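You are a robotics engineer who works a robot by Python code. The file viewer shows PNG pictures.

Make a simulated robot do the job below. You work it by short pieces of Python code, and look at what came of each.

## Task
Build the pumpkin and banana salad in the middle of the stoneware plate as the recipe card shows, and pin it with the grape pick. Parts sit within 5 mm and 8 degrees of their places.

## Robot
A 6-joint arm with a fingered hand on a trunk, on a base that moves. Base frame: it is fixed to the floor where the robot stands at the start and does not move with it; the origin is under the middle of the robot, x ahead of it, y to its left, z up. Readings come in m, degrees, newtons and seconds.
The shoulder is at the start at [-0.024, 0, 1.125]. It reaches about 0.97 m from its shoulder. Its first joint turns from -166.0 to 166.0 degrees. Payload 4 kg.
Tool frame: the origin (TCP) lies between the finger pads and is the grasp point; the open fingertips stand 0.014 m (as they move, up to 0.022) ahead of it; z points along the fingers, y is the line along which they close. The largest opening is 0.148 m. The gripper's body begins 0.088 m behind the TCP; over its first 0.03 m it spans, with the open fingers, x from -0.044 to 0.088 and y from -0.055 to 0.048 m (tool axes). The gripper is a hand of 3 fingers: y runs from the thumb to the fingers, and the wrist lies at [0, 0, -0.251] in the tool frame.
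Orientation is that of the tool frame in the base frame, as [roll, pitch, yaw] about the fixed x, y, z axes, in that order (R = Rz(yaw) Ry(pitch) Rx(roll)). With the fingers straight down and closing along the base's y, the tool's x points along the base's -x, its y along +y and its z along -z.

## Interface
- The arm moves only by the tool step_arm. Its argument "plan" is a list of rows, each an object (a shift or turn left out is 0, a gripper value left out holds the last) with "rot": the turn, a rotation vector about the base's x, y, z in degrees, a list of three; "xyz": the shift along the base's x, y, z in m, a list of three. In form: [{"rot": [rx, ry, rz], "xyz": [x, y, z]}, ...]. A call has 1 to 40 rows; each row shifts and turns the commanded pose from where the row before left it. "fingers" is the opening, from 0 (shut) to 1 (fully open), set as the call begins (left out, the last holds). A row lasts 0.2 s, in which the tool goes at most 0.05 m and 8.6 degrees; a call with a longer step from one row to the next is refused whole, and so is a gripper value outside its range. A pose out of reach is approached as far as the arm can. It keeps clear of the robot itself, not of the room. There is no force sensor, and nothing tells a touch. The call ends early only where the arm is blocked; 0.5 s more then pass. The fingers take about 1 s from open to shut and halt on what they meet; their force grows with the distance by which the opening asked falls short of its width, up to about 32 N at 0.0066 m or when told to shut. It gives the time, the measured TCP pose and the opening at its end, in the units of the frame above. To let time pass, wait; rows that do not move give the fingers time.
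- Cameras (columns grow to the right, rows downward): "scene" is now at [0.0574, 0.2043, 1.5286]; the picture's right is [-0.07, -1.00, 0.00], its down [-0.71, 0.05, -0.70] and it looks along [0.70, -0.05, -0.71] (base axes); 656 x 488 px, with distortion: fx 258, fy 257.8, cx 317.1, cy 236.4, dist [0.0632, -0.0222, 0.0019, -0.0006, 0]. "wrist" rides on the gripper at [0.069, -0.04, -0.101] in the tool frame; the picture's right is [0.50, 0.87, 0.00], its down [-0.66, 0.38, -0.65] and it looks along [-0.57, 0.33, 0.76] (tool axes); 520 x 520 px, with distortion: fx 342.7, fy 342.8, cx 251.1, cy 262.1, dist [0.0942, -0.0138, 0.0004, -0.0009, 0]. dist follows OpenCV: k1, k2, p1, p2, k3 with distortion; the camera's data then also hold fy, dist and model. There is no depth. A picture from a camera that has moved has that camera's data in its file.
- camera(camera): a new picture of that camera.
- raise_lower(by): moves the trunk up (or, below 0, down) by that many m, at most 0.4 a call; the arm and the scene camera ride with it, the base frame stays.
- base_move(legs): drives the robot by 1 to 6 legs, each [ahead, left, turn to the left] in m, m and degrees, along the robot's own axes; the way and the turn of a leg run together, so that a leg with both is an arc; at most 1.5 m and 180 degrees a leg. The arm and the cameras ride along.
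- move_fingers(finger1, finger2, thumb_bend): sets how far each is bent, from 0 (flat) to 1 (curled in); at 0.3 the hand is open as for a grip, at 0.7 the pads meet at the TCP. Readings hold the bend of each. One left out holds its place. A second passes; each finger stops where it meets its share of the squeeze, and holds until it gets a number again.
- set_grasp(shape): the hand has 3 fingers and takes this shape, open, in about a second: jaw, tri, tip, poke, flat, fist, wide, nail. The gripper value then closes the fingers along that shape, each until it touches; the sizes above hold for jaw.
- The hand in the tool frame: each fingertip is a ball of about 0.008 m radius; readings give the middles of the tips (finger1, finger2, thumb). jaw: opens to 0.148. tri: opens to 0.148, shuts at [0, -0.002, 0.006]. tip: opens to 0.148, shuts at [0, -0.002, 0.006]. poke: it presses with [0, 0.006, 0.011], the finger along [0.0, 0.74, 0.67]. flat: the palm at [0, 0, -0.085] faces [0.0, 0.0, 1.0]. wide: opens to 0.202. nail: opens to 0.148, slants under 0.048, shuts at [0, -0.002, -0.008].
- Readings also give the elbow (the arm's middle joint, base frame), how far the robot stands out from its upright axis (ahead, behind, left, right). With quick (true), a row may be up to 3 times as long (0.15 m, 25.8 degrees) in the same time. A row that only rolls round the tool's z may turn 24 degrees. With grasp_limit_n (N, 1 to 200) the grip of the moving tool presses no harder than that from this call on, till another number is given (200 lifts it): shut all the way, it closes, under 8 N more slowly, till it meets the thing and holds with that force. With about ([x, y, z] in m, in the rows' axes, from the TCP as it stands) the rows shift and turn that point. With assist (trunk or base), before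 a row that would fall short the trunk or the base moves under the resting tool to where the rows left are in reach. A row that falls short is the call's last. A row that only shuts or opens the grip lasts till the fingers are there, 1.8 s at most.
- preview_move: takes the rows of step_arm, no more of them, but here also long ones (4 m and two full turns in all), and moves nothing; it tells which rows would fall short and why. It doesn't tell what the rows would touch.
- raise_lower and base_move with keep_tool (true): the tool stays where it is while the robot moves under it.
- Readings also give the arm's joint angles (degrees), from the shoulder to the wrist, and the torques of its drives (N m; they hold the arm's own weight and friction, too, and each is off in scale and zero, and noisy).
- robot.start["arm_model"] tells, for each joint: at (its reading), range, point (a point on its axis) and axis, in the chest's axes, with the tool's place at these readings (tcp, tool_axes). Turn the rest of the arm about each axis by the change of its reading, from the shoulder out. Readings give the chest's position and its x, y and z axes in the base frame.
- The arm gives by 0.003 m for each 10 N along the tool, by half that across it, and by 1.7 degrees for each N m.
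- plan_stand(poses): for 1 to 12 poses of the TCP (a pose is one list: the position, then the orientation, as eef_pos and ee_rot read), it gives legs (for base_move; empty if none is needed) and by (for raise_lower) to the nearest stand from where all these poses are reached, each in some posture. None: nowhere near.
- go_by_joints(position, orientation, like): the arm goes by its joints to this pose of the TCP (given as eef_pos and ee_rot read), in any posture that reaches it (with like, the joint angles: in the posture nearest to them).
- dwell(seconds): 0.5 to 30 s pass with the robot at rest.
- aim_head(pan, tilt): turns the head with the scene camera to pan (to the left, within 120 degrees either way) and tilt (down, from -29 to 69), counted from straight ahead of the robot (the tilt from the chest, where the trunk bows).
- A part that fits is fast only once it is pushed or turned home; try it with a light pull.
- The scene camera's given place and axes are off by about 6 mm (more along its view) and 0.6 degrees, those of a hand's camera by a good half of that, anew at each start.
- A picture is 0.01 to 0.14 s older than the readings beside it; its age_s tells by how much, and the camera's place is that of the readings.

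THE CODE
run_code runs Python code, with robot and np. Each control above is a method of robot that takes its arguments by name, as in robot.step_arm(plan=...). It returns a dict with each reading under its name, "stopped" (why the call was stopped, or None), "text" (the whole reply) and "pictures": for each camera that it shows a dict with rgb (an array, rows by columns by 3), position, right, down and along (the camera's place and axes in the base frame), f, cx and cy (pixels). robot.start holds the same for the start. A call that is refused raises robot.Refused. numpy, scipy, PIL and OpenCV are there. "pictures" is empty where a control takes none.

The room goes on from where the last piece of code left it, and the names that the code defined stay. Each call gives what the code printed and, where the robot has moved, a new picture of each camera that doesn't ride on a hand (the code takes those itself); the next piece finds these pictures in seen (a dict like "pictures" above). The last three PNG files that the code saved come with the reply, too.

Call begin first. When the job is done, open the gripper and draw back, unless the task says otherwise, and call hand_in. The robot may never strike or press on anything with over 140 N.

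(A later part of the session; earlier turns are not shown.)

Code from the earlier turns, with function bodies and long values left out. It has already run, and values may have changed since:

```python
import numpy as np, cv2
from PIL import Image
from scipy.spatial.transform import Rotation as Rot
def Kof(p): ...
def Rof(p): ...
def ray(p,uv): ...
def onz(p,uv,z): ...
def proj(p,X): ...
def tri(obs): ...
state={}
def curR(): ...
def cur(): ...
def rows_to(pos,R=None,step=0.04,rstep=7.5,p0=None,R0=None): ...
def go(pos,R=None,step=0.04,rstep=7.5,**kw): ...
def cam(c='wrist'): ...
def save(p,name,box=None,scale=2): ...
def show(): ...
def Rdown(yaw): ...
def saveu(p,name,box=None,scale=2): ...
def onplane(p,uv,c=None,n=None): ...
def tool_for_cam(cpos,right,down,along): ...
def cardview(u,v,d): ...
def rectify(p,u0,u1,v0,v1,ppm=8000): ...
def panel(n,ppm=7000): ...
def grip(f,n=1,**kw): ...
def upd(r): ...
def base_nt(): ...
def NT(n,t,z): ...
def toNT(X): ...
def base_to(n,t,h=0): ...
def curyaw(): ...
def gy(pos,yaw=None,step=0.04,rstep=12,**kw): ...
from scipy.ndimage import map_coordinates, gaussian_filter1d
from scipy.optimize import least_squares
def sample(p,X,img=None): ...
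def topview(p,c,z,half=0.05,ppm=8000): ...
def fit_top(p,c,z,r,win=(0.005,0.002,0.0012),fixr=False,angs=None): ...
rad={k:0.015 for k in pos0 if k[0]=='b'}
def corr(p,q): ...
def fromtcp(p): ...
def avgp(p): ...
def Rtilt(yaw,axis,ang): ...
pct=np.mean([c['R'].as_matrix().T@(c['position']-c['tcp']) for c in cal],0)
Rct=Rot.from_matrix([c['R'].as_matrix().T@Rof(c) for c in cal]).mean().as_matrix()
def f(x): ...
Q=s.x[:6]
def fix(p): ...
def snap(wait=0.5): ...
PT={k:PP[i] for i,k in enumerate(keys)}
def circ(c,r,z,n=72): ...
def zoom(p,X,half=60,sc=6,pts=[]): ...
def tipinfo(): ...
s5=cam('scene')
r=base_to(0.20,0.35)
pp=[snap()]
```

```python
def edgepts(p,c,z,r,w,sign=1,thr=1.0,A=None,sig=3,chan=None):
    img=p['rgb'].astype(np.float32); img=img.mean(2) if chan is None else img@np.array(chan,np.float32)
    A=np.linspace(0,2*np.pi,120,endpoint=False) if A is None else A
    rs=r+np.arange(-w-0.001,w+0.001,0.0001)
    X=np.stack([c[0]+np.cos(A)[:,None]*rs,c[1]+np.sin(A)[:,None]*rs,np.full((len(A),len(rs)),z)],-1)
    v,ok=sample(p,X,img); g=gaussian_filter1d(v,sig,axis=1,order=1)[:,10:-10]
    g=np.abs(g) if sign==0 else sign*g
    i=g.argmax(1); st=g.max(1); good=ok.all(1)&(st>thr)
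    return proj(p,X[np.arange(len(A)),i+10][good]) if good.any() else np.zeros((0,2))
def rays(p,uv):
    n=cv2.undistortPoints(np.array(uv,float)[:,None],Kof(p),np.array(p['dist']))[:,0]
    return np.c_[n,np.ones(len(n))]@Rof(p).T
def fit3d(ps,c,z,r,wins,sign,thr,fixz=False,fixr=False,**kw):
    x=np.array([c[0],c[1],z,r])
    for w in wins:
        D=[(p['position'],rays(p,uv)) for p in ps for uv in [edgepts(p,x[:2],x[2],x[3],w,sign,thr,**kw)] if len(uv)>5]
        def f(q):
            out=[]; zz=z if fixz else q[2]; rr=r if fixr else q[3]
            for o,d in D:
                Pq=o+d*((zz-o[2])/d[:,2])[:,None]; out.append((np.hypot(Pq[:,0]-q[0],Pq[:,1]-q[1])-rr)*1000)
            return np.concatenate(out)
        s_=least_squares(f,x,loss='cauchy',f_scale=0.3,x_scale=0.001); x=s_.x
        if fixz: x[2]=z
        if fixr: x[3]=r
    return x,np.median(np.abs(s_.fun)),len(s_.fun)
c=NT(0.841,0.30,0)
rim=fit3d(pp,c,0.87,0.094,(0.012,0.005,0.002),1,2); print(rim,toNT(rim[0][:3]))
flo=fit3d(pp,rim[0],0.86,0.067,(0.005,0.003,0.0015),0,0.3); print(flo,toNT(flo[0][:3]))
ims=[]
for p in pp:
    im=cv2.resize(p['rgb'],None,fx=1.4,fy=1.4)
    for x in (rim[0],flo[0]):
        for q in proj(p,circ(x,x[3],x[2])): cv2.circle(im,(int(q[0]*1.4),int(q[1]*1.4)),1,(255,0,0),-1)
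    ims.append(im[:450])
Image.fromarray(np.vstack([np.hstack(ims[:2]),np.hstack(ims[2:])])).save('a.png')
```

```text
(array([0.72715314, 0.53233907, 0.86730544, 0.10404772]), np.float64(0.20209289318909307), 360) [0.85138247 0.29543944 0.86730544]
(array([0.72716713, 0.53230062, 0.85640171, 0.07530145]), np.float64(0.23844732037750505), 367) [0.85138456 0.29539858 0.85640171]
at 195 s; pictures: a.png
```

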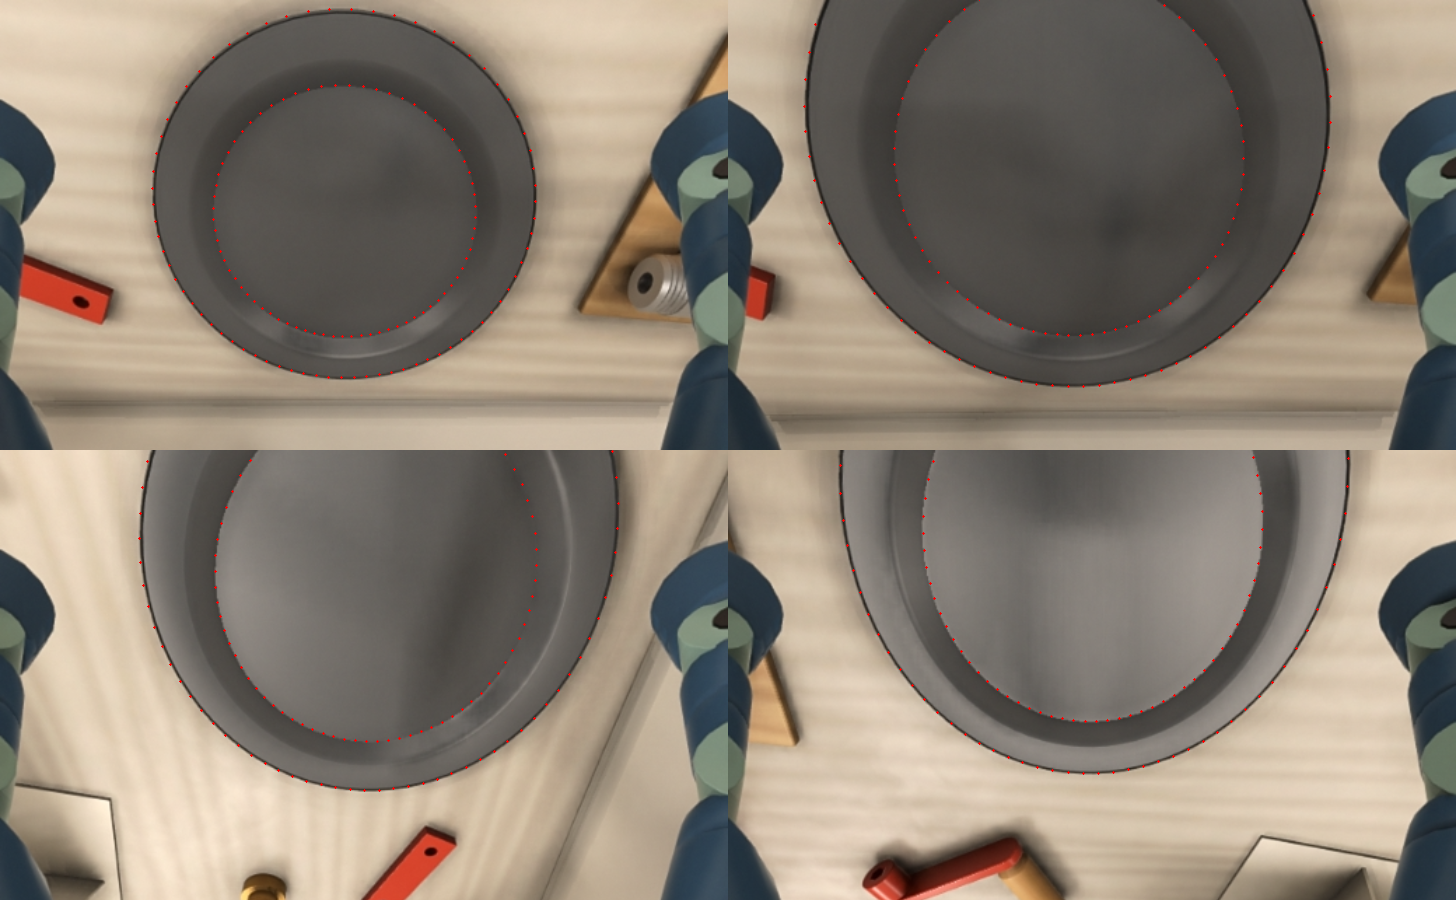

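```python
PC=np.array([0.72716,0.53232,0.8564]); RIM=rim[0].copy()
est={'p':cur(),'R':curR()}
def est_reset(): est['p']=cur(); est['R']=curR()
def est_fuse(k=0.5):
    if np.linalg.norm(cur()-est['p'])>0.004: est_reset(); return
    est['p']=est['p']+k*(cur()-est['p']); est['R']=Rot.from_rotvec(k*(curR()*est['R'].inv()).as_rotvec())*est['R']
def gy(pos,yaw=None,step=0.04,rstep=8.0,k=0.5,**kw):
    y0=curyaw(); yaw=state['yaw'] if yaw is None else yaw
    p0=est['p'].copy(); pos=np.array(pos,float)
    n=int(max(1,np.ceil(np.linalg.norm(pos-p0)/step),np.ceil(abs(yaw-y0)/rstep)))
    rows=[];Rp=est['R']
    for i in range(1,n+1):
        Ri=Rdown(y0+(yaw-y0)*i/n); rv=(Ri*Rp.inv()).as_rotvec(degrees=True)
        if np.linalg.norm(rv)>8.5: rv*=8.5/np.linalg.norm(rv)
        Rp=Rot.from_rotvec(rv,degrees=True)*Rp
        rows.append({'xyz':list(map(float,(pos-p0)/n)),'rot':list(map(float,rv))})
    state['yaw']=yaw
    for i in range(0,len(rows),40):
        r=upd(robot.step_arm(plan=rows[i:i+40],**kw))
        if r.get('stopped'):
            est_reset(); state['yaw']=y0+(yaw-y0)*0.5; state['yaw']=curyaw(); raise RuntimeError('move ended short: '+str(r['stopped']))
    est['p']=pos; est['R']=Rp; est_fuse(k); return r
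def rel(d,step=0.003,**kw):
    d=np.array(d,float); n=int(max(1,np.ceil(np.linalg.norm(d)/step)))
    r=upd(robot.step_arm(plan=[{'xyz':list(map(float,d/n))}]*n,**kw))
    est['p']=est['p']+d; est_fuse(0.35); return r
def walk(n,t):
    r=base_to(n,t); est_reset(); state['yaw']=curyaw()
    if r.get('stopped'): raise RuntimeError(r['stopped'])
def carry(yaw=None):
    n,t,h=base_nt(); gy(NT(n+0.40,t-0.03,1.22),yaw)
def to_board(yaw=None):
    p=toNT(est['p']); gy(NT(p[0]-0.02,p[1],max(p[2],1.02))); carry(yaw)
    n0,t0,h0=base_nt()
    r=upd(robot.base_move(legs=[[float(0.14-n0),0,0]])); walk(0.14,-0.36)
def to_plate(yaw=None):
    p=toNT(est['p']); gy(NT(p[0],p[1],max(p[2],1.02)),step=0.025); gy(NT(p[0],min(p[1],-0.38),1.15)); carry(yaw)
    walk(0.14,0.35); walk(0.20,0.35)
gy(NT(0.84,0.30,1.03),-100)
to_board(-80)
upd(robot.aim_head(pan=-20,tilt=55))
X=PT['pl']; gy([X[0],X[1],1.06],-80); grip(0.074/0.148); gy([X[0],X[1],0.93],-80,step=0.025); p=snap(); show()
f=fit_top(p,X,X[2],rad['pl'],win=(0.01,0.004,0.002,0.0012)); print(f['c'],f['c']-X,f['r'],f['inl'])
save(p,'a.png')
```

```text
base [ 0.138 -0.366  0.03 ]
[0.7535, -0.3312, 0.9283] [-179.8, 0.3, 100.0] 0.0736 [19.0, 37.5, 0.0, 100.0, 1.6, 38.9, -13.3] 215.4
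[ 0.75484471 -0.3308203   0.87024455] [ 0.00055873 -0.00036439  0.        ] 0.02987601482362542 1.0
at 215 s; pictures: scene, a.png
```

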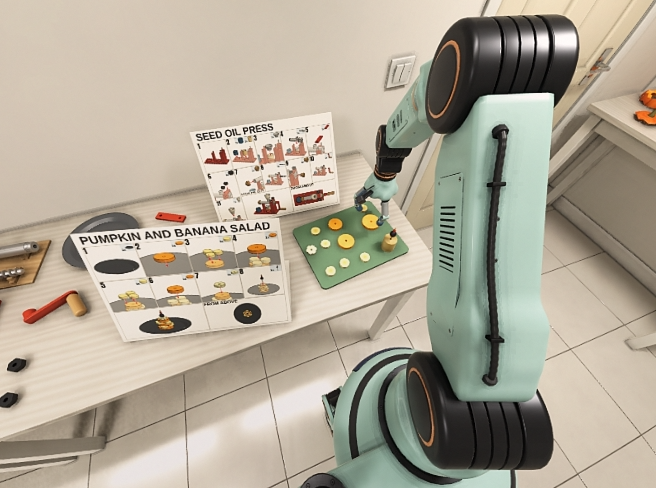

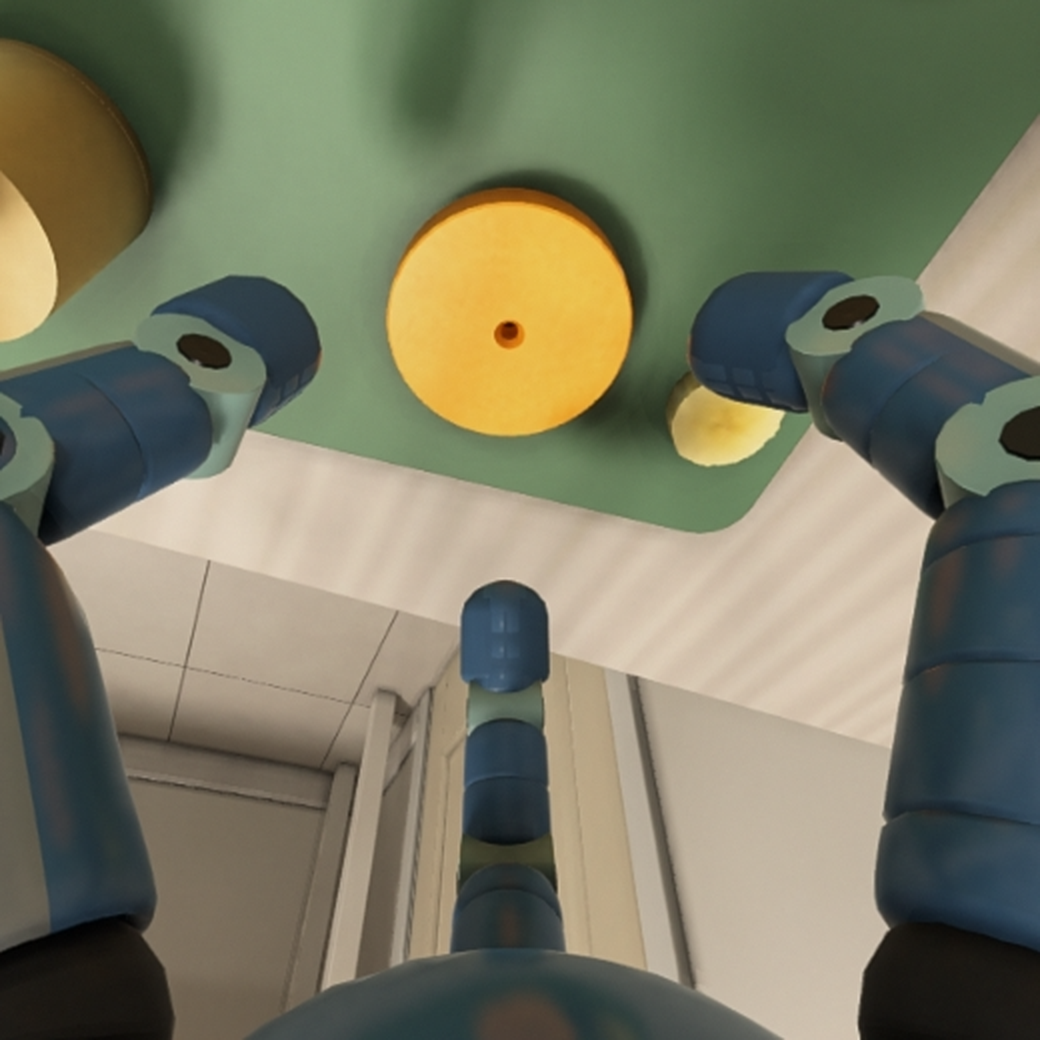

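```python
def tool_pt(p,X):
    # point X (world, from this picture's camera) in the tool frame
    Yc=(np.array(X)-p['position'])@Rof(p); Rq=Rot.from_rotvec(Q[3:6]).as_matrix()
    return pct+Rct@(Q[:3]+Rq@Yc)
gy([X[0],X[1],0.89],step=0.01); gy([X[0],X[1],0.878],step=0.004)
ref=None
for i in range(5):
    p=snap(); 
    x,e,n=fit3d([p],X,X[2],rad['pl'],(0.003,0.0012),-1,1.0,fixr=True,chan=[.6,.4,0])
    g=cv2.cvtColor(p['rgb'],cv2.COLOR_RGB2GRAY).astype(np.float32)
    if ref is None: ref=g
    sh=[np.round(cv2.phaseCorrelate(ref[a:b,c:d],g[a:b,c:d],cv2.createHanningWindow((d-c,b-a),cv2.CV_32F))[0],2) for a,b,c,d in ((150,215,65,130),(135,200,395,460),(335,400,222,286))]
    print(est['p'].round(4),state['eef_pos'],(tool_pt(p,x[:3])*1000).round(1),tipinfo(),state['joint torques'][1],state['joint torques'][3],sh)
    if i<4: rel([0,0,-0.001])
save(p,'a.png')
```

```text
[ 0.7544 -0.3305  0.8781] [0.7544, -0.3307, 0.8782] [-0.3  0.6  7.8] gap 0.0736 r [44.9 44.9 45.1] z [6.  5.9 5.6] bend [0.5, 0.5, 0.5] -20.36 -4.88 [array([-0.,  0.]), array([0., 0.]), array([0., 0.])]
[ 0.7546 -0.3309  0.8772] [0.7551, -0.3315, 0.8776] [-0.3  0.6  6.8] gap 0.0736 r [44.9 44.9 45.1] z [6.  5.9 5.6] bend [0.5, 0.5, 0.5] -19.99 -4.76 [array([-0.01,  0.01]), array([-0.05, -0.  ]), array([-0.02,  0.01])]
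[ 0.7544 -0.3306  0.8761] [0.7542, -0.3301, 0.876] [-0.2  0.6  5.8] gap 0.0736 r [44.9 44.9 45.1] z [6.  5.9 5.6] bend [0.5, 0.5, 0.5] -20.01 -4.68 [array([-0.04, -0.03]), array([-0.05,  0.01]), array([-0.01,  0.05])]
[ 0.7546 -0.3302  0.8752] [0.7548, -0.3293, 0.8754] [-0.3  0.6  5. ] gap 0.0736 r [44.9 44.9 45.1] z [6.  5.9 5.6] bend [0.5, 0.5, 0.5] -19.71 -4.39 [array([-0.04,  0.  ]), array([-0.08,  0.03]), array([-0.  ,  0.11])]
[ 0.7547 -0.3299  0.8746] [0.7547, -0.3293, 0.8752] [-0.3  0.7  4.8] gap 0.0741 r [44.9 44.5 45.1] z [6.  6.1 5.6] bend [0.5, 0.5, 0.5] -18.92 -4.12 [array([-0.14, -0.02]), array([0.19, 0.13]), array([0.18, 0.92])]
at 222 s; pictures: scene, a.png
```

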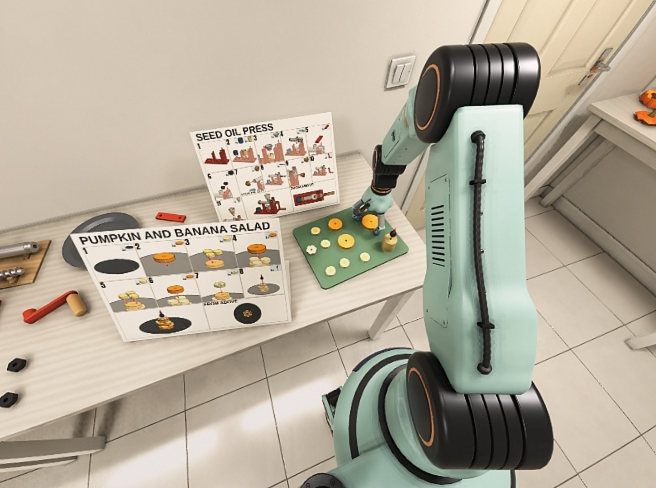

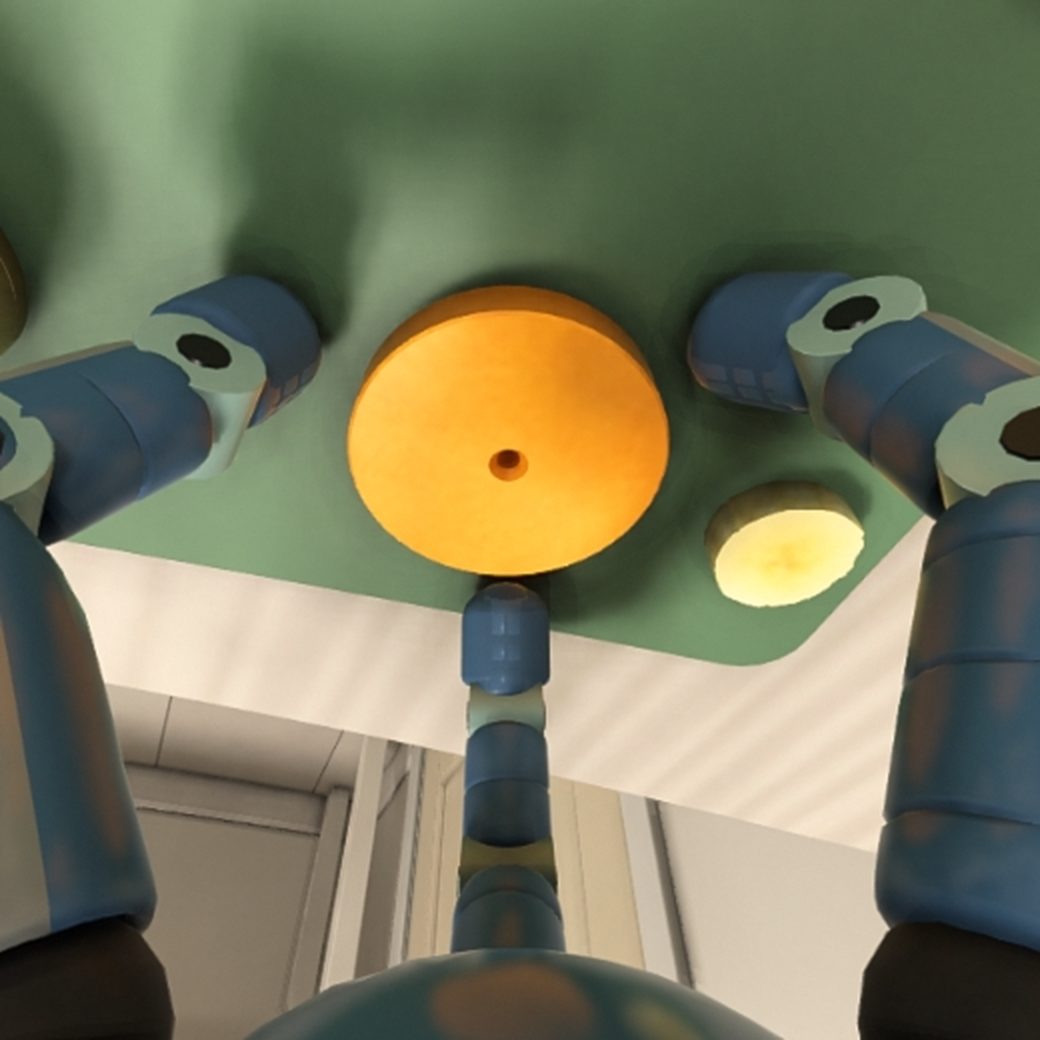

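```python
def meas(p,X,r,wins=(0.004,0.002,0.0012),fixz=False):
    x,e,n=fit3d([p],X,X[2],r,wins,-1,1.0,fixr=True,fixz=fixz,chan=[.6,.4,0]); return x[:3],e,n
rel([0,0,0.0012]); p=snap(); x,e,n=meas(p,X,rad['pl']); print((tool_pt(p,x)*1000).round(1))
r=grip(0.0,grasp_limit_n=4); print(r['text']); p=snap(1.0); print(tipinfo()); x,e,n=meas(p,X,rad['pl']); print((tool_pt(p,x)*1000).round(1),e); pa=p
rel([0,0,0.012],step=0.003); p=snap(1.0); print(tipinfo()); x,e,n=meas(p,X+[0,0,0.012],rad['pl']); print((tool_pt(p,x)*1000).round(1),e,x)
Image.fromarray(np.hstack([zoom(q,q['tcp'],140,2.6) for q in (pa,p)])).save('a.png')
```

```text
[-0.4  0.9  4.9]
clock: 224.2
eef_pos: [0.7547, -0.3292, 0.8753]
ee_rot: [180.0, -0.3, 100.0]
finger_gap: 0.0555
shape: tri
bend: [0.55, 0.55, 0.55]
fingertips: [[0.032, 0.0182, 0.0059], [-0.032, 0.0166, 0.0058], [0.0005, -0.0353, 0.0063]]
joint angles: [19.1, 43.6, 0.0, 99.6, 2.8, 33.2, -14.5]
joint torques: [0.42, -19.35, -0.1, -4.55, -0.05, 0.07, 0.06]
elbow: [0.5353, -0.3141, 1.3951]
joints allow a turn about the tool's z of: [180.0, -160.0]
trunk travel left (down, up): [-0.316, 0.001]
robot x, y, heading: [0.2391, -0.309, 17.1]
stands out: [0.544, 0.26, 0.352, 0.26]
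chest position: [0.2038, -0.3194, 1.1706]
chest axes: [[0.9545, 0.2904, -0.0686], [-0.291, 0.9567, 0.0], [0.0656, 0.0199, 0.9976]]
head pan, tilt: [-19.9, 55.1]
gap 0.0558 r [35.  36.  35.3] z [6.5 5.8 6.3] bend [0.55, 0.55, 0.55]
[-1.2  0.5  4.8] 0.09412010853950686
gap 0.0558 r [35.  36.  35.3] z [6.5 5.8 6.3] bend [0.55, 0.55, 0.55]
[-1.1  0.6  4.9] 0.09711392310297363 [ 0.75492168 -0.33041318  0.88256618]
at 227 s; pictures: scene, a.png
```

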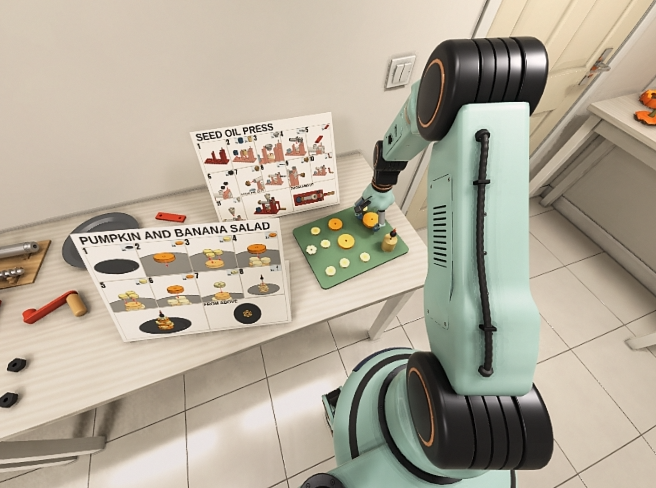

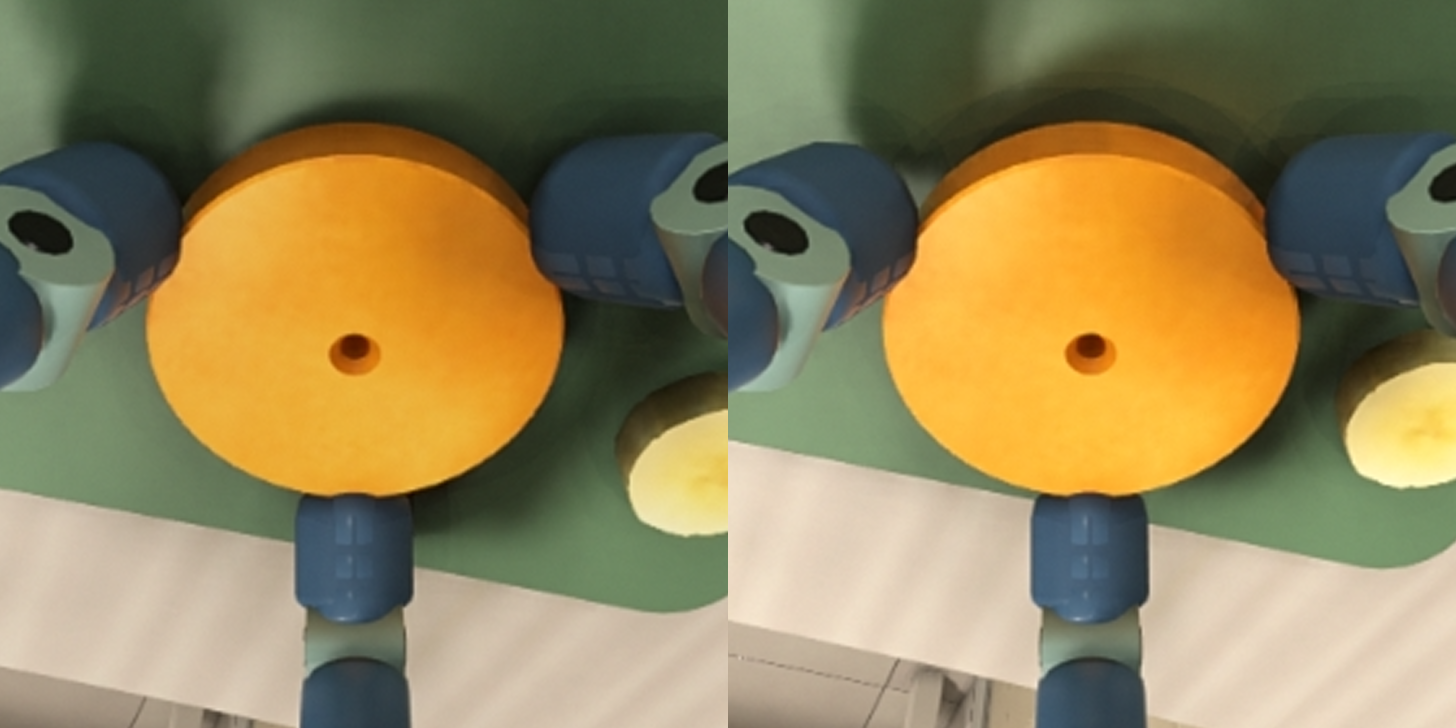

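```python
def held(p,r,zt=0.005,wins=(0.004,0.002,0.0012)):
    X=p['tcp']+p['R'].apply([0,0,zt]); x,e,n=meas(p,X,r,wins); return x,tool_pt(p,x),e
to_plate(-40)
upd(robot.aim_head(pan=-15,tilt=55))
gy(NT(0.74,0.32,1.16)); gy([PC[0],PC[1],0.98],step=0.03); p=snap(); show(); print(tipinfo())
x,xt,e=held(p,rad['pl']); print(x,xt*1000,e)
rm=fit3d([p],RIM,RIM[2],RIM[3],(0.006,0.002),1,2,fixr=True); print(rm,RIM)
save(p,'a.png')
```

```text
base [ 0.144  0.35  -0.77 ]
base [ 0.202  0.346 -0.47 ]
[0.7264, 0.5327, 0.9786] [179.9, 0.1, 139.7] 0.0553 [4.1, 52.1, 0.0, 60.0, 0.3, 63.9, -37.4] 244.8
gap 0.0553 r [36.1 36.5 35.3] z [6.1 5.6 6.1] bend [0.55, 0.55, 0.55]
[0.72806606 0.53317157 0.97391566] [-1.21954581  0.65148072  4.85792852] 0.10937410762429205
(array([0.72789836, 0.53295413, 0.86760827, 0.10404772]), np.float64(0.05005507420048627), 45) [0.72715314 0.53233907 0.86730544 0.10404772]
at 245 s; pictures: scene, a.png
```

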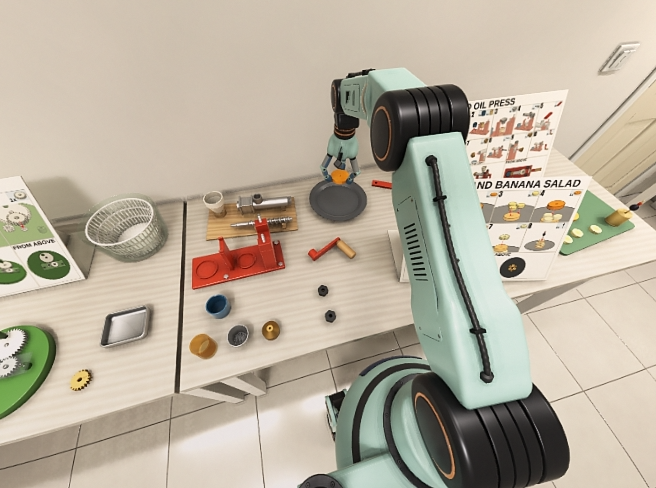

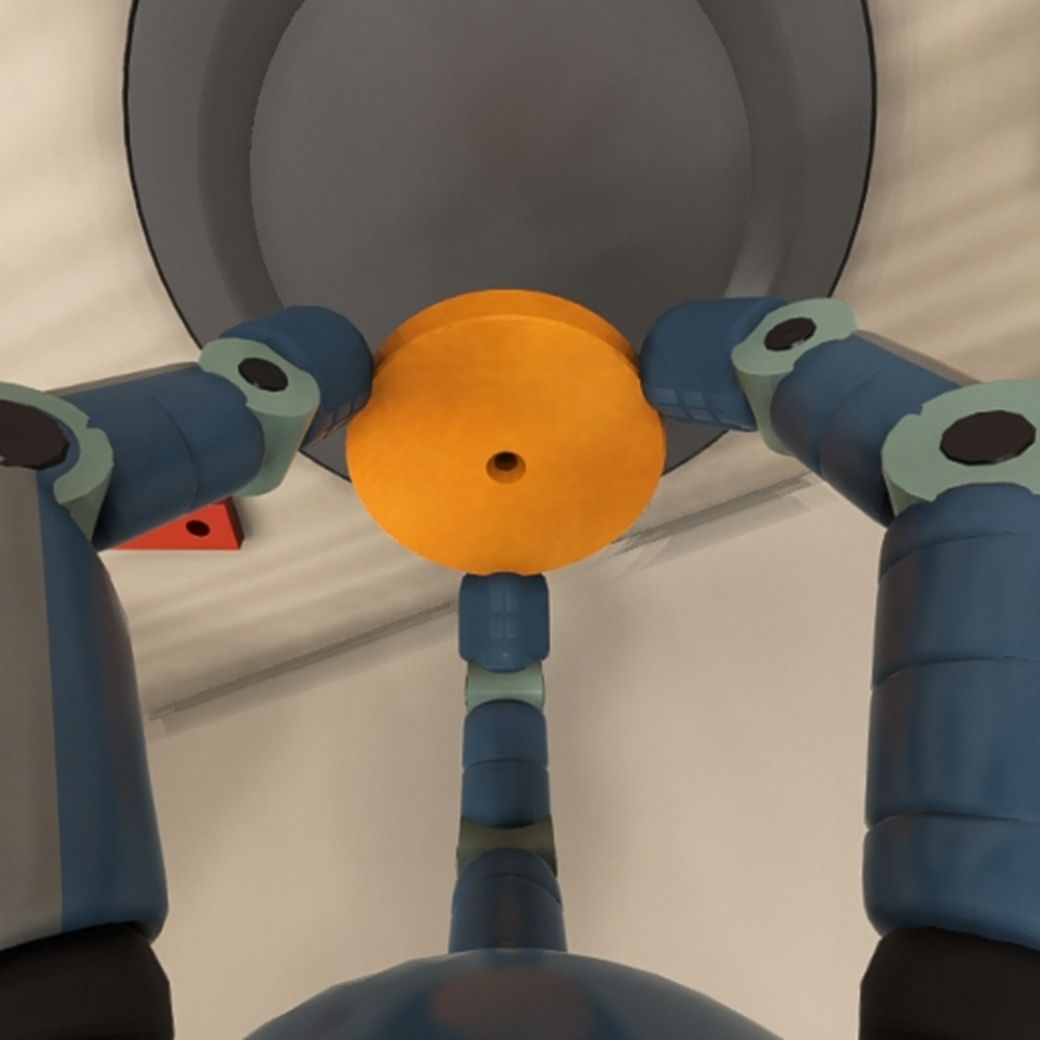

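```python
off=Rdown(state['yaw']).apply(xt)
tgt=PC+[0,0,0.010]-off
gy(tgt+[0,0,0.02],step=0.02); gy(tgt+[0,0,0.005],step=0.005)
for i in range(2):
    p=snap(); x,xt,e=held(p,rad['pl']); rm=fit3d([p],RIM,RIM[2],RIM[3],(0.004,0.002),1,2,fixr=True)
    d=rm[0][:3]-RIM[:3]+PC+[0,0,0.010]-x; print('to go',(d*1000).round(1),rm[1:],xt*1000)
    if i==0: rel([d[0],d[1],d[2]+0.002],step=0.002)
rel([d[0],d[1],d[2]],step=0.001)
p=snap(); x,xt,e=held(p,rad['pl']); rm=fit3d([p],RIM,RIM[2],RIM[3],(0.004,0.002),1,2,fixr=True)
d=rm[0][:3]-RIM[:3]+PC+[0,0,0.010]-x; print('to go',(d*1000).round(1),xt*1000,state['joint torques'])
grip(0.066/0.148); p=snap(); x2,xt2,e=held(p,rad['pl']); print('released',xt2*1000,tipinfo())
grip(0.074/0.148); rel([0,0,0.03],step=0.006); rel([0,0,0.04],step=0.02); p=snap(); 
x,e,n=meas(p,PC+[0,0,0.01],rad['pl']); rm=fit3d([p],RIM,RIM[2],RIM[3],(0.004,0.002),1,2,fixr=True); print(x,rm[0])
save(p,'a.png')
```

```text
to go [ 1.4 -0.7 -5.3] (np.float64(0.13228203960145846), 37) [-0.82381263  0.5189515   4.60264747]
to go [-0.1 -0.4 -2.5] (np.float64(0.08819743175729478), 35) [-0.6463903   0.37288976  4.24434797]
to go [-1.3  1.1  0.2] [-1.24699576  0.62026878  4.40097906] [-0.32, -24.66, -0.72, -6.55, 0.05, -0.02, -0.02]
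released [-1.38721957  0.67815879  5.76630266] gap 0.0655 r [40.4 40.4 40.5] z [5.4 5.8 6.2] bend [0.52, 0.52, 0.52]
[0.72951984 0.5317244  0.86506682] [0.72858142 0.5326915  0.86745653 0.10404772]
at 256 s; pictures: scene, a.png
```

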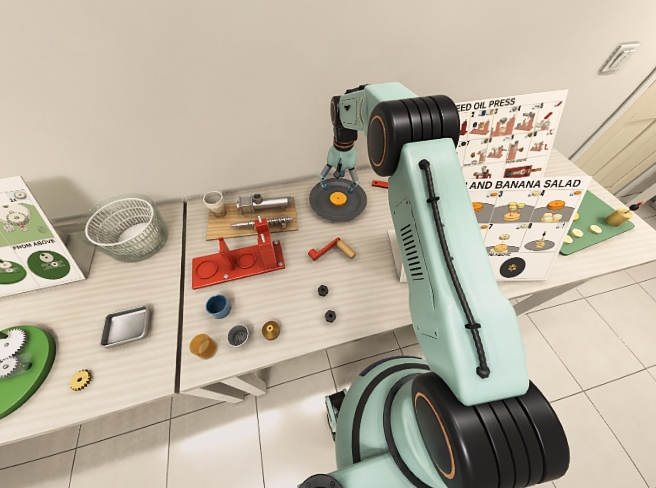

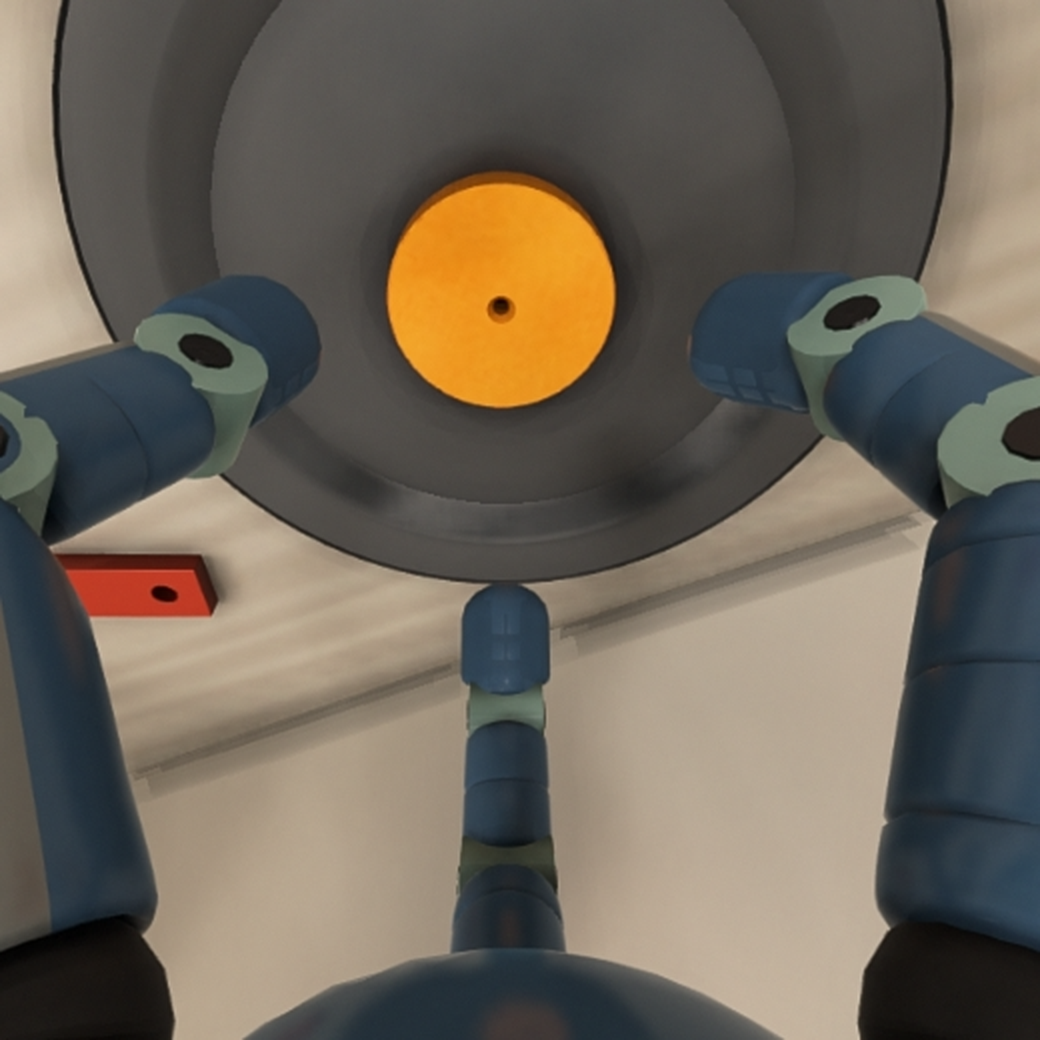

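```python
def survey(c,z,yaws=(-13,-133,-240),gap=0.10):
    grip(gap/0.148); ps=[]
    for y in yaws:
        gy([c[0],c[1],z],y); ps.append(snap())
    return ps
CH=[.6,.4,0]
ps=survey(PC,0.93,(-13,-103,-193))
a=fit3d(ps,PC,0.8655,0.030,(0.004,0.002,0.0012),-1,1.0,chan=CH); rm=fit3d(ps,RIM,RIM[2],RIM[3],(0.004,0.002),1,2); print(a,rm,(a[0]-rm[0])[:3]*1000)
for p in ps:
    x,e,n=meas(p,a[0][:3],0.030); r1=fit3d([p],RIM,RIM[2],RIM[3],(0.004,0.002),1,2,fixr=True); print(x,(x-r1[0][:3])*1000)
```

```text
(array([0.72853745, 0.5314583 , 0.86480619, 0.02998543]), np.float64(0.09944547460250842), 360) (array([0.72793621, 0.53227404, 0.86643853, 0.1045257 ]), np.float64(0.17471366082455475), 201) [ 0.60124972 -0.81573632 -1.63234294]
[0.72853257 0.53143015 0.86484495] [ 1.00513663 -0.84911694 -2.28342268]
[0.72851863 0.53165617 0.86516114] [ 0.72028528 -1.17403542 -2.3947339 ]
[0.72820801 0.53135173 0.86415648] [ 0.32211251 -0.84592393 -2.58145983]
at 264 s; pictures: scene
```

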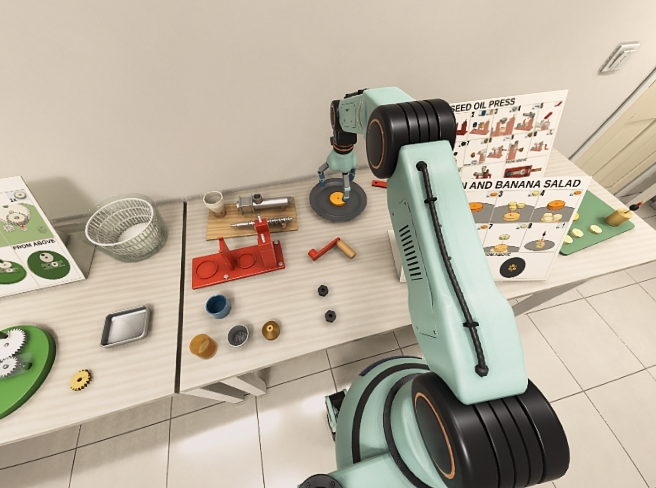

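```python
AX=a[0][:2].copy(); ZL=0.8648
ZG=0.8752
def pick(k,yaw,gap,force=4,zg=ZG,r=None):
    X=PT[k].copy(); r=rad[k] if r is None else r
    p0=est['p']; 
    if p0[2]>1.1: gy([X[0],min(X[1],-0.2),1.10],yaw)
    gy([X[0],min(X[1],-0.16),1.02],yaw); grip(gap/0.148)
    gy([X[0],X[1],0.915],yaw,step=0.025); p=snap()
    f=fit_top(p,X,X[2],r,win=(0.006,0.003,0.0015)); print('seen',((f['c']-X)*1000).round(1),round(f['r'],4),f['inl'])
    assert np.linalg.norm(f['c']-X)<0.004
    gy([X[0],X[1],0.890],step=0.012); gy([X[0],X[1],zg+0.004],step=0.004)
    p=snap(); x,e,n=meas(p,X,r,fixz=True); xt=tool_pt(p,x); print('tool',(xt*1000).round(1))
    d=Rdown(yaw).apply([xt[0],xt[1],0]); 
    rel([d[0]*0.7,d[1]*0.7,zg-est['p'][2]],step=0.0015)
    p=snap(); x,e,n=meas(p,X,r); print('down',(tool_pt(p,x)*1000).round(1),est['p'].round(4))
    grip(0.0,grasp_limit_n=force); pa=snap(1.0); x,xt,e=held(pa,r,zg-X[2]); print('shut',(xt*1000).round(1),tipinfo())
    rel([0,0,0.012],step=0.003); p=snap(0.7); x,xt,e=held(p,r,zg-X[2]); print('lifted',(xt*1000).round(1),round(e,2),tipinfo())
    Image.fromarray(np.hstack([zoom(q,q['tcp'],110,3.2) for q in (pa,p)])).save('a.png')
    return xt
to_board(-30)
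xt=pick('b1',-30,0.042)
```

```text
base [ 0.141 -0.356 -0.47 ]
seen [ 0.3 -0.4  0. ] 0.0147 0.7555555555555555
tool [-0.5  0.  10.2]
down [-0.2 -0.2  7.1] [ 0.5759 -0.18    0.8754]
shut [-0.7  0.3  7.8] gap 0.0272 r [20.6 20.4 21.5] z [5.6 5.4 5.9] bend [0.63, 0.63, 0.62]
lifted [-0.8  0.3  7.9] 0.33 gap 0.0272 r [21.  20.4 21.5] z [6.3 5.4 5.9] bend [0.63, 0.63, 0.62]
at 292 s; pictures: scene, a.png
```

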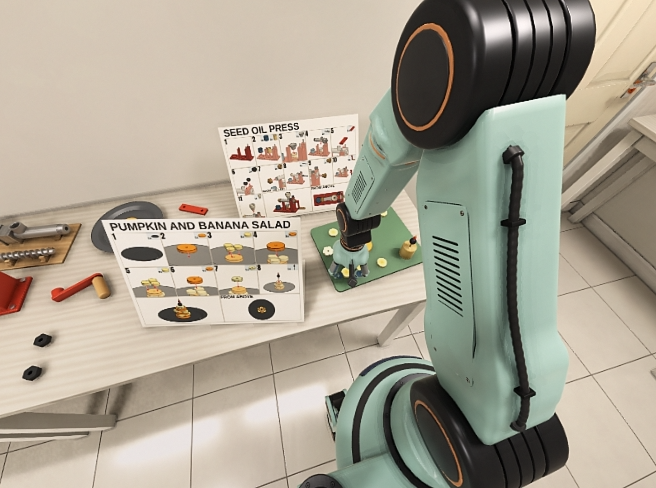

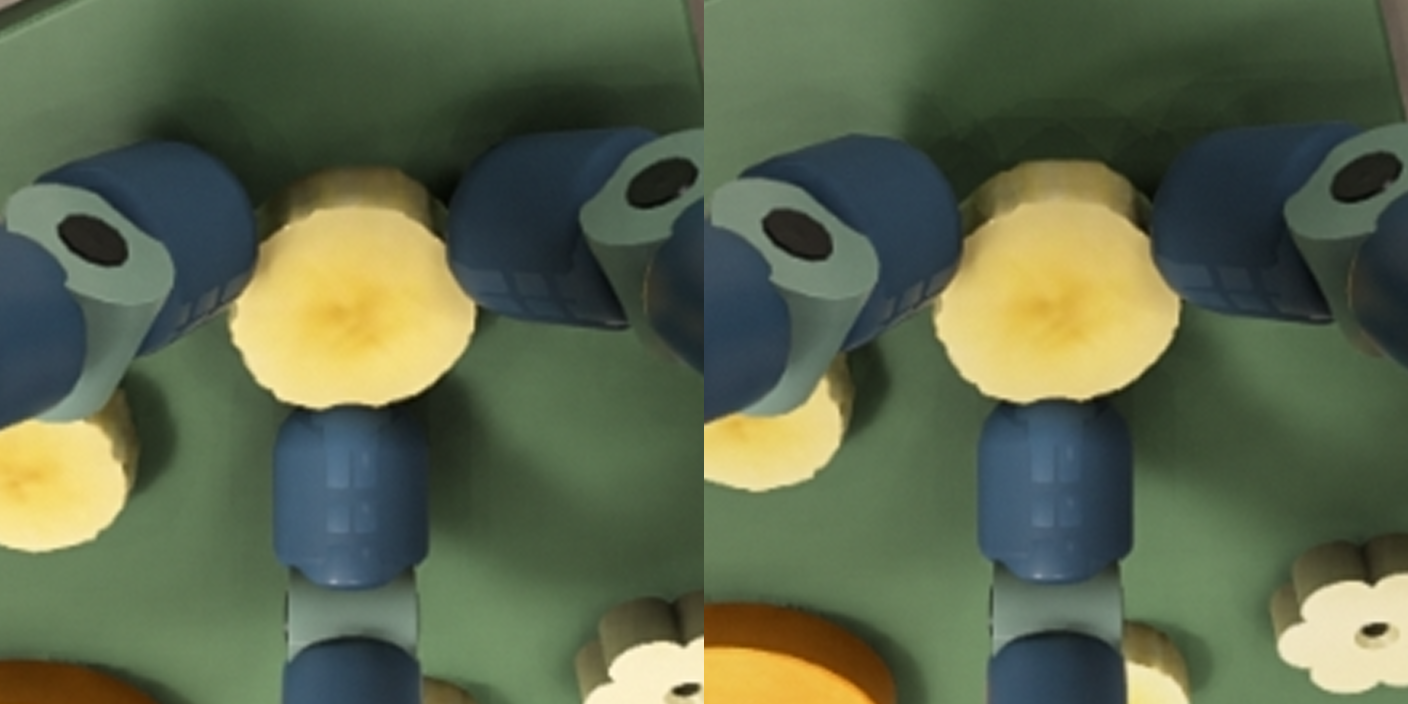

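```python
A240=np.linspace(0,2*np.pi,240,endpoint=False)
def fitc(p,X,r,wins=(0.003,0.0015,0.001),fixz=False,sign=-1,thr=1.0,chan=CH,A=A240):
    x,e,n=fit3d([p],X,X[2],r,wins,sign,thr,fixr=True,fixz=fixz,chan=chan,A=A); return x[:3],e,n
def tool_world(p,Xt):
    Rq=Rot.from_rotvec(Q[3:6]).as_matrix(); Yc=Rq.T@(Rct.T@(np.array(Xt)-pct)-Q[:3]); return p['position']+Rof(p)@Yc
def heldz(p,r,zt,xy=(0,0),**kw):
    X=tool_world(p,[xy[0],xy[1],zt]); x,e,n=fitc(p,X,r,fixz=True,**kw); return x,tool_pt(p,x),e
def lay(alpha,u,v):
    a=np.radians(alpha); return AX+np.array([np.cos(a)*u-np.sin(a)*v,np.sin(a)*u+np.cos(a)*v])/1000
def unlay(alpha,X,ax=None):
    ax=AX if ax is None else ax
    a=np.radians(alpha); d=(np.array(X[:2])-ax[:2])*1000; return np.array([np.cos(a)*d[0]+np.sin(a)*d[1],-np.sin(a)*d[0]+np.cos(a)*d[1]])
def over_plate(xy,z,yaw):
    gy(NT(0.74,0.32,1.16),yaw); gy([xy[0],xy[1],z+0.05],step=0.035); gy([xy[0],xy[1],z],step=0.02)
AL1=-43.0
p=snap(); x,xt,e=heldz(p,0.0147,0.006); print(xt*1000,e); xt0=xt
to_plate(-100)
T=lay(AL1,-14.5,-16.0); over_plate(T,0.92,-175)
p=snap(); x,xt,e=heldz(p,0.0147,0.006); print(xt*1000,e,tipinfo())
b,e,n=fitc(p,np.r_[AX,ZL],0.030,wins=(0.005,0.002,0.001)); print((b-np.r_[AX,ZL])*1000,e,n); show()
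save(p,'a.png')
```

```text
[ 0.3254862  -0.49956949  6.00043855] 0.314734334046665
base [ 0.145  0.35  -0.37 ]
base [ 0.197  0.346 -0.37 ]
[-0.05690023  0.19297256  5.99930877] 0.4002760727474849 gap 0.0262 r [21.2 21.2 20.8] z [6.2 6.2 6.2] bend [0.63, 0.63, 0.63]
[-0.60415806 -0.16132581  0.34832546] 0.09362287740222533 200
[0.707, 0.5291, 0.9194] [-179.8, -0.2, 4.9] 0.0262 [3.8, 53.8, 0.0, 67.1, 0.5, 55.0, 97.5] 311.8
at 312 s; pictures: scene, a.png
```

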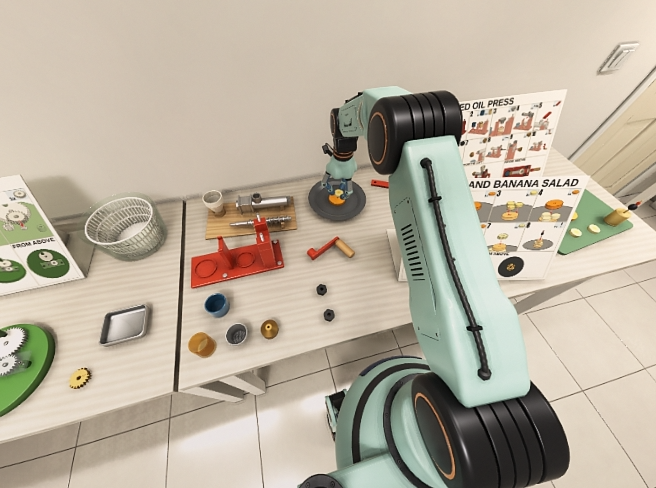

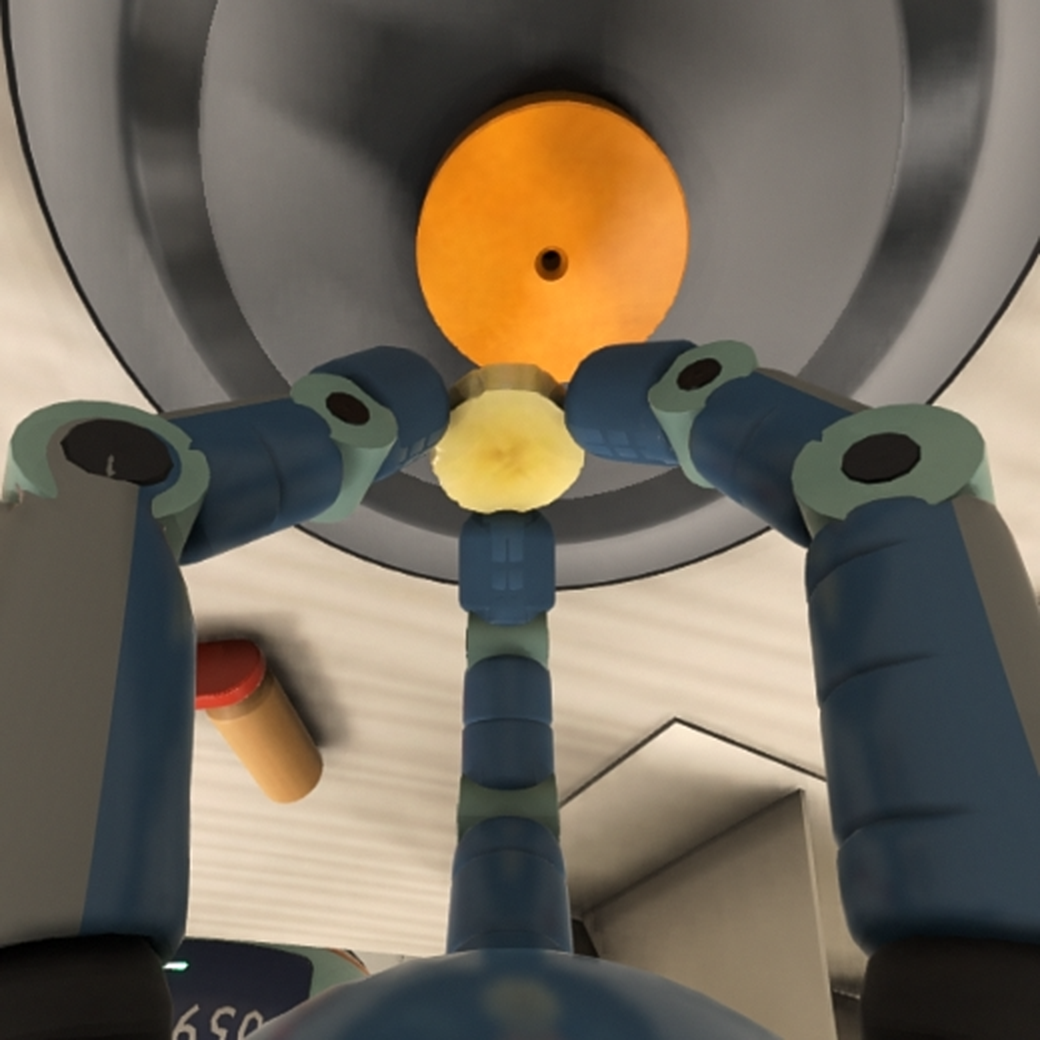

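```python
def rel_err(T,ztop,ref,rr,rh,zt,**kw):
    p=snap(); x,xt,e=heldz(p,rh,zt); b,eb,n=fitc(p,ref,rr,**kw)
    d=np.r_[T,ztop]+(b-ref)-x
    print(' to go',(d*1000).round(1),'held',(xt*1000).round(1),round(e,2),'ref',((b-ref)*1000).round(1),round(eb,2),n)
    return d,p
def place(T,ztop,ref,rr,rh,zt,gap_rel,tol=0.0006,clear=0.0004,**kw):
    d,p=rel_err(T,ztop,ref,rr,rh,zt,**kw); assert np.hypot(d[0],d[1])<0.005
    rel(d+[0,0,0.012],step=0.012)
    d,p=rel_err(T,ztop,ref,rr,rh,zt,**kw); assert np.hypot(d[0],d[1])<0.004 and abs(d[2]+0.012)<0.003
    rel(d+[0,0,0.003],step=0.003)
    for i in range(4):
        d,p=rel_err(T,ztop,ref,rr,rh,zt,**kw); assert np.hypot(d[0],d[1])<0.004 and abs(d[2]+0.003)<0.003
        if np.hypot(d[0],d[1])<tol or i==3: break
        rel([d[0]*0.9,d[1]*0.9,0])
    rel([0,0,d[2]+clear],step=0.001)
    d,pa=rel_err(T,ztop,ref,rr,rh,zt,**kw)
    grip(gap_rel/0.148); d,pb=rel_err(T,ztop,ref,rr,rh,zt,**kw); print(tipinfo())
    rel([0,0,0.015],step=0.003); rel([0,0,0.025],step=0.0125); pc=snap()
    Image.fromarray(np.hstack([zoom(q,q['tcp']-[0,0,dz],130,2.0) for q,dz in ((pa,0),(pb,0),(pc,0.04))])).save('a.png')
    return pc
pc=place(T,ZL+0.009,np.r_[AX,ZL],0.030,0.0147,0.006,0.034)
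def where(p,Ts,z,ref,rr,al,r=0.0147):
    b,e,n=fitc(p,ref,rr); out=[]
    for T_ in Ts:
        x,e,n=fitc(p,np.r_[T_,z]+(b-ref),r,wins=(0.004,0.002,0.0012),fixz=True); x=x-(b-ref); out.append(x[:2]); print('  layer frame',unlay(al,x).round(1),round(e,2),n)
    return out
where(pc,[T],ZL+0.009,np.r_[AX,ZL],0.030,AL1)
```

```text
to go [ -0.5   0.3 -39.8] held [-0.1  0.2  6. ] 0.42 ref [-0.6 -0.2  0.3] 0.09 201
 to go [  0.1  -0.4 -11.1] held [ 0.3 -0.1  6. ] 0.31 ref [-0.2  0.5 -0. ] 0.09 153
 to go [ 0.5 -0.3 -3.5] held [ 0.4 -0.1  6. ] 0.31 ref [ 0.9 -0.5  0.4] 0.1 152
 to go [ 0.8 -0.1 -1. ] held [0.2 0.1 6. ] 0.31 ref [-0.7  0.2  0.2] 0.03 152
 to go [ 1.8 -0.  -0.6] held [-0.7  0.3  6. ] 0.2 ref [-0.8  0.9  0.7] 0.01 158
gap 0.0338 r [24.2 24.3 24.6] z [5.5 5.5 5.6] bend [0.61, 0.62, 0.6]
  layer frame [-15.8 -17.4] 0.2 240
at 321 s; pictures: scene, a.png
```

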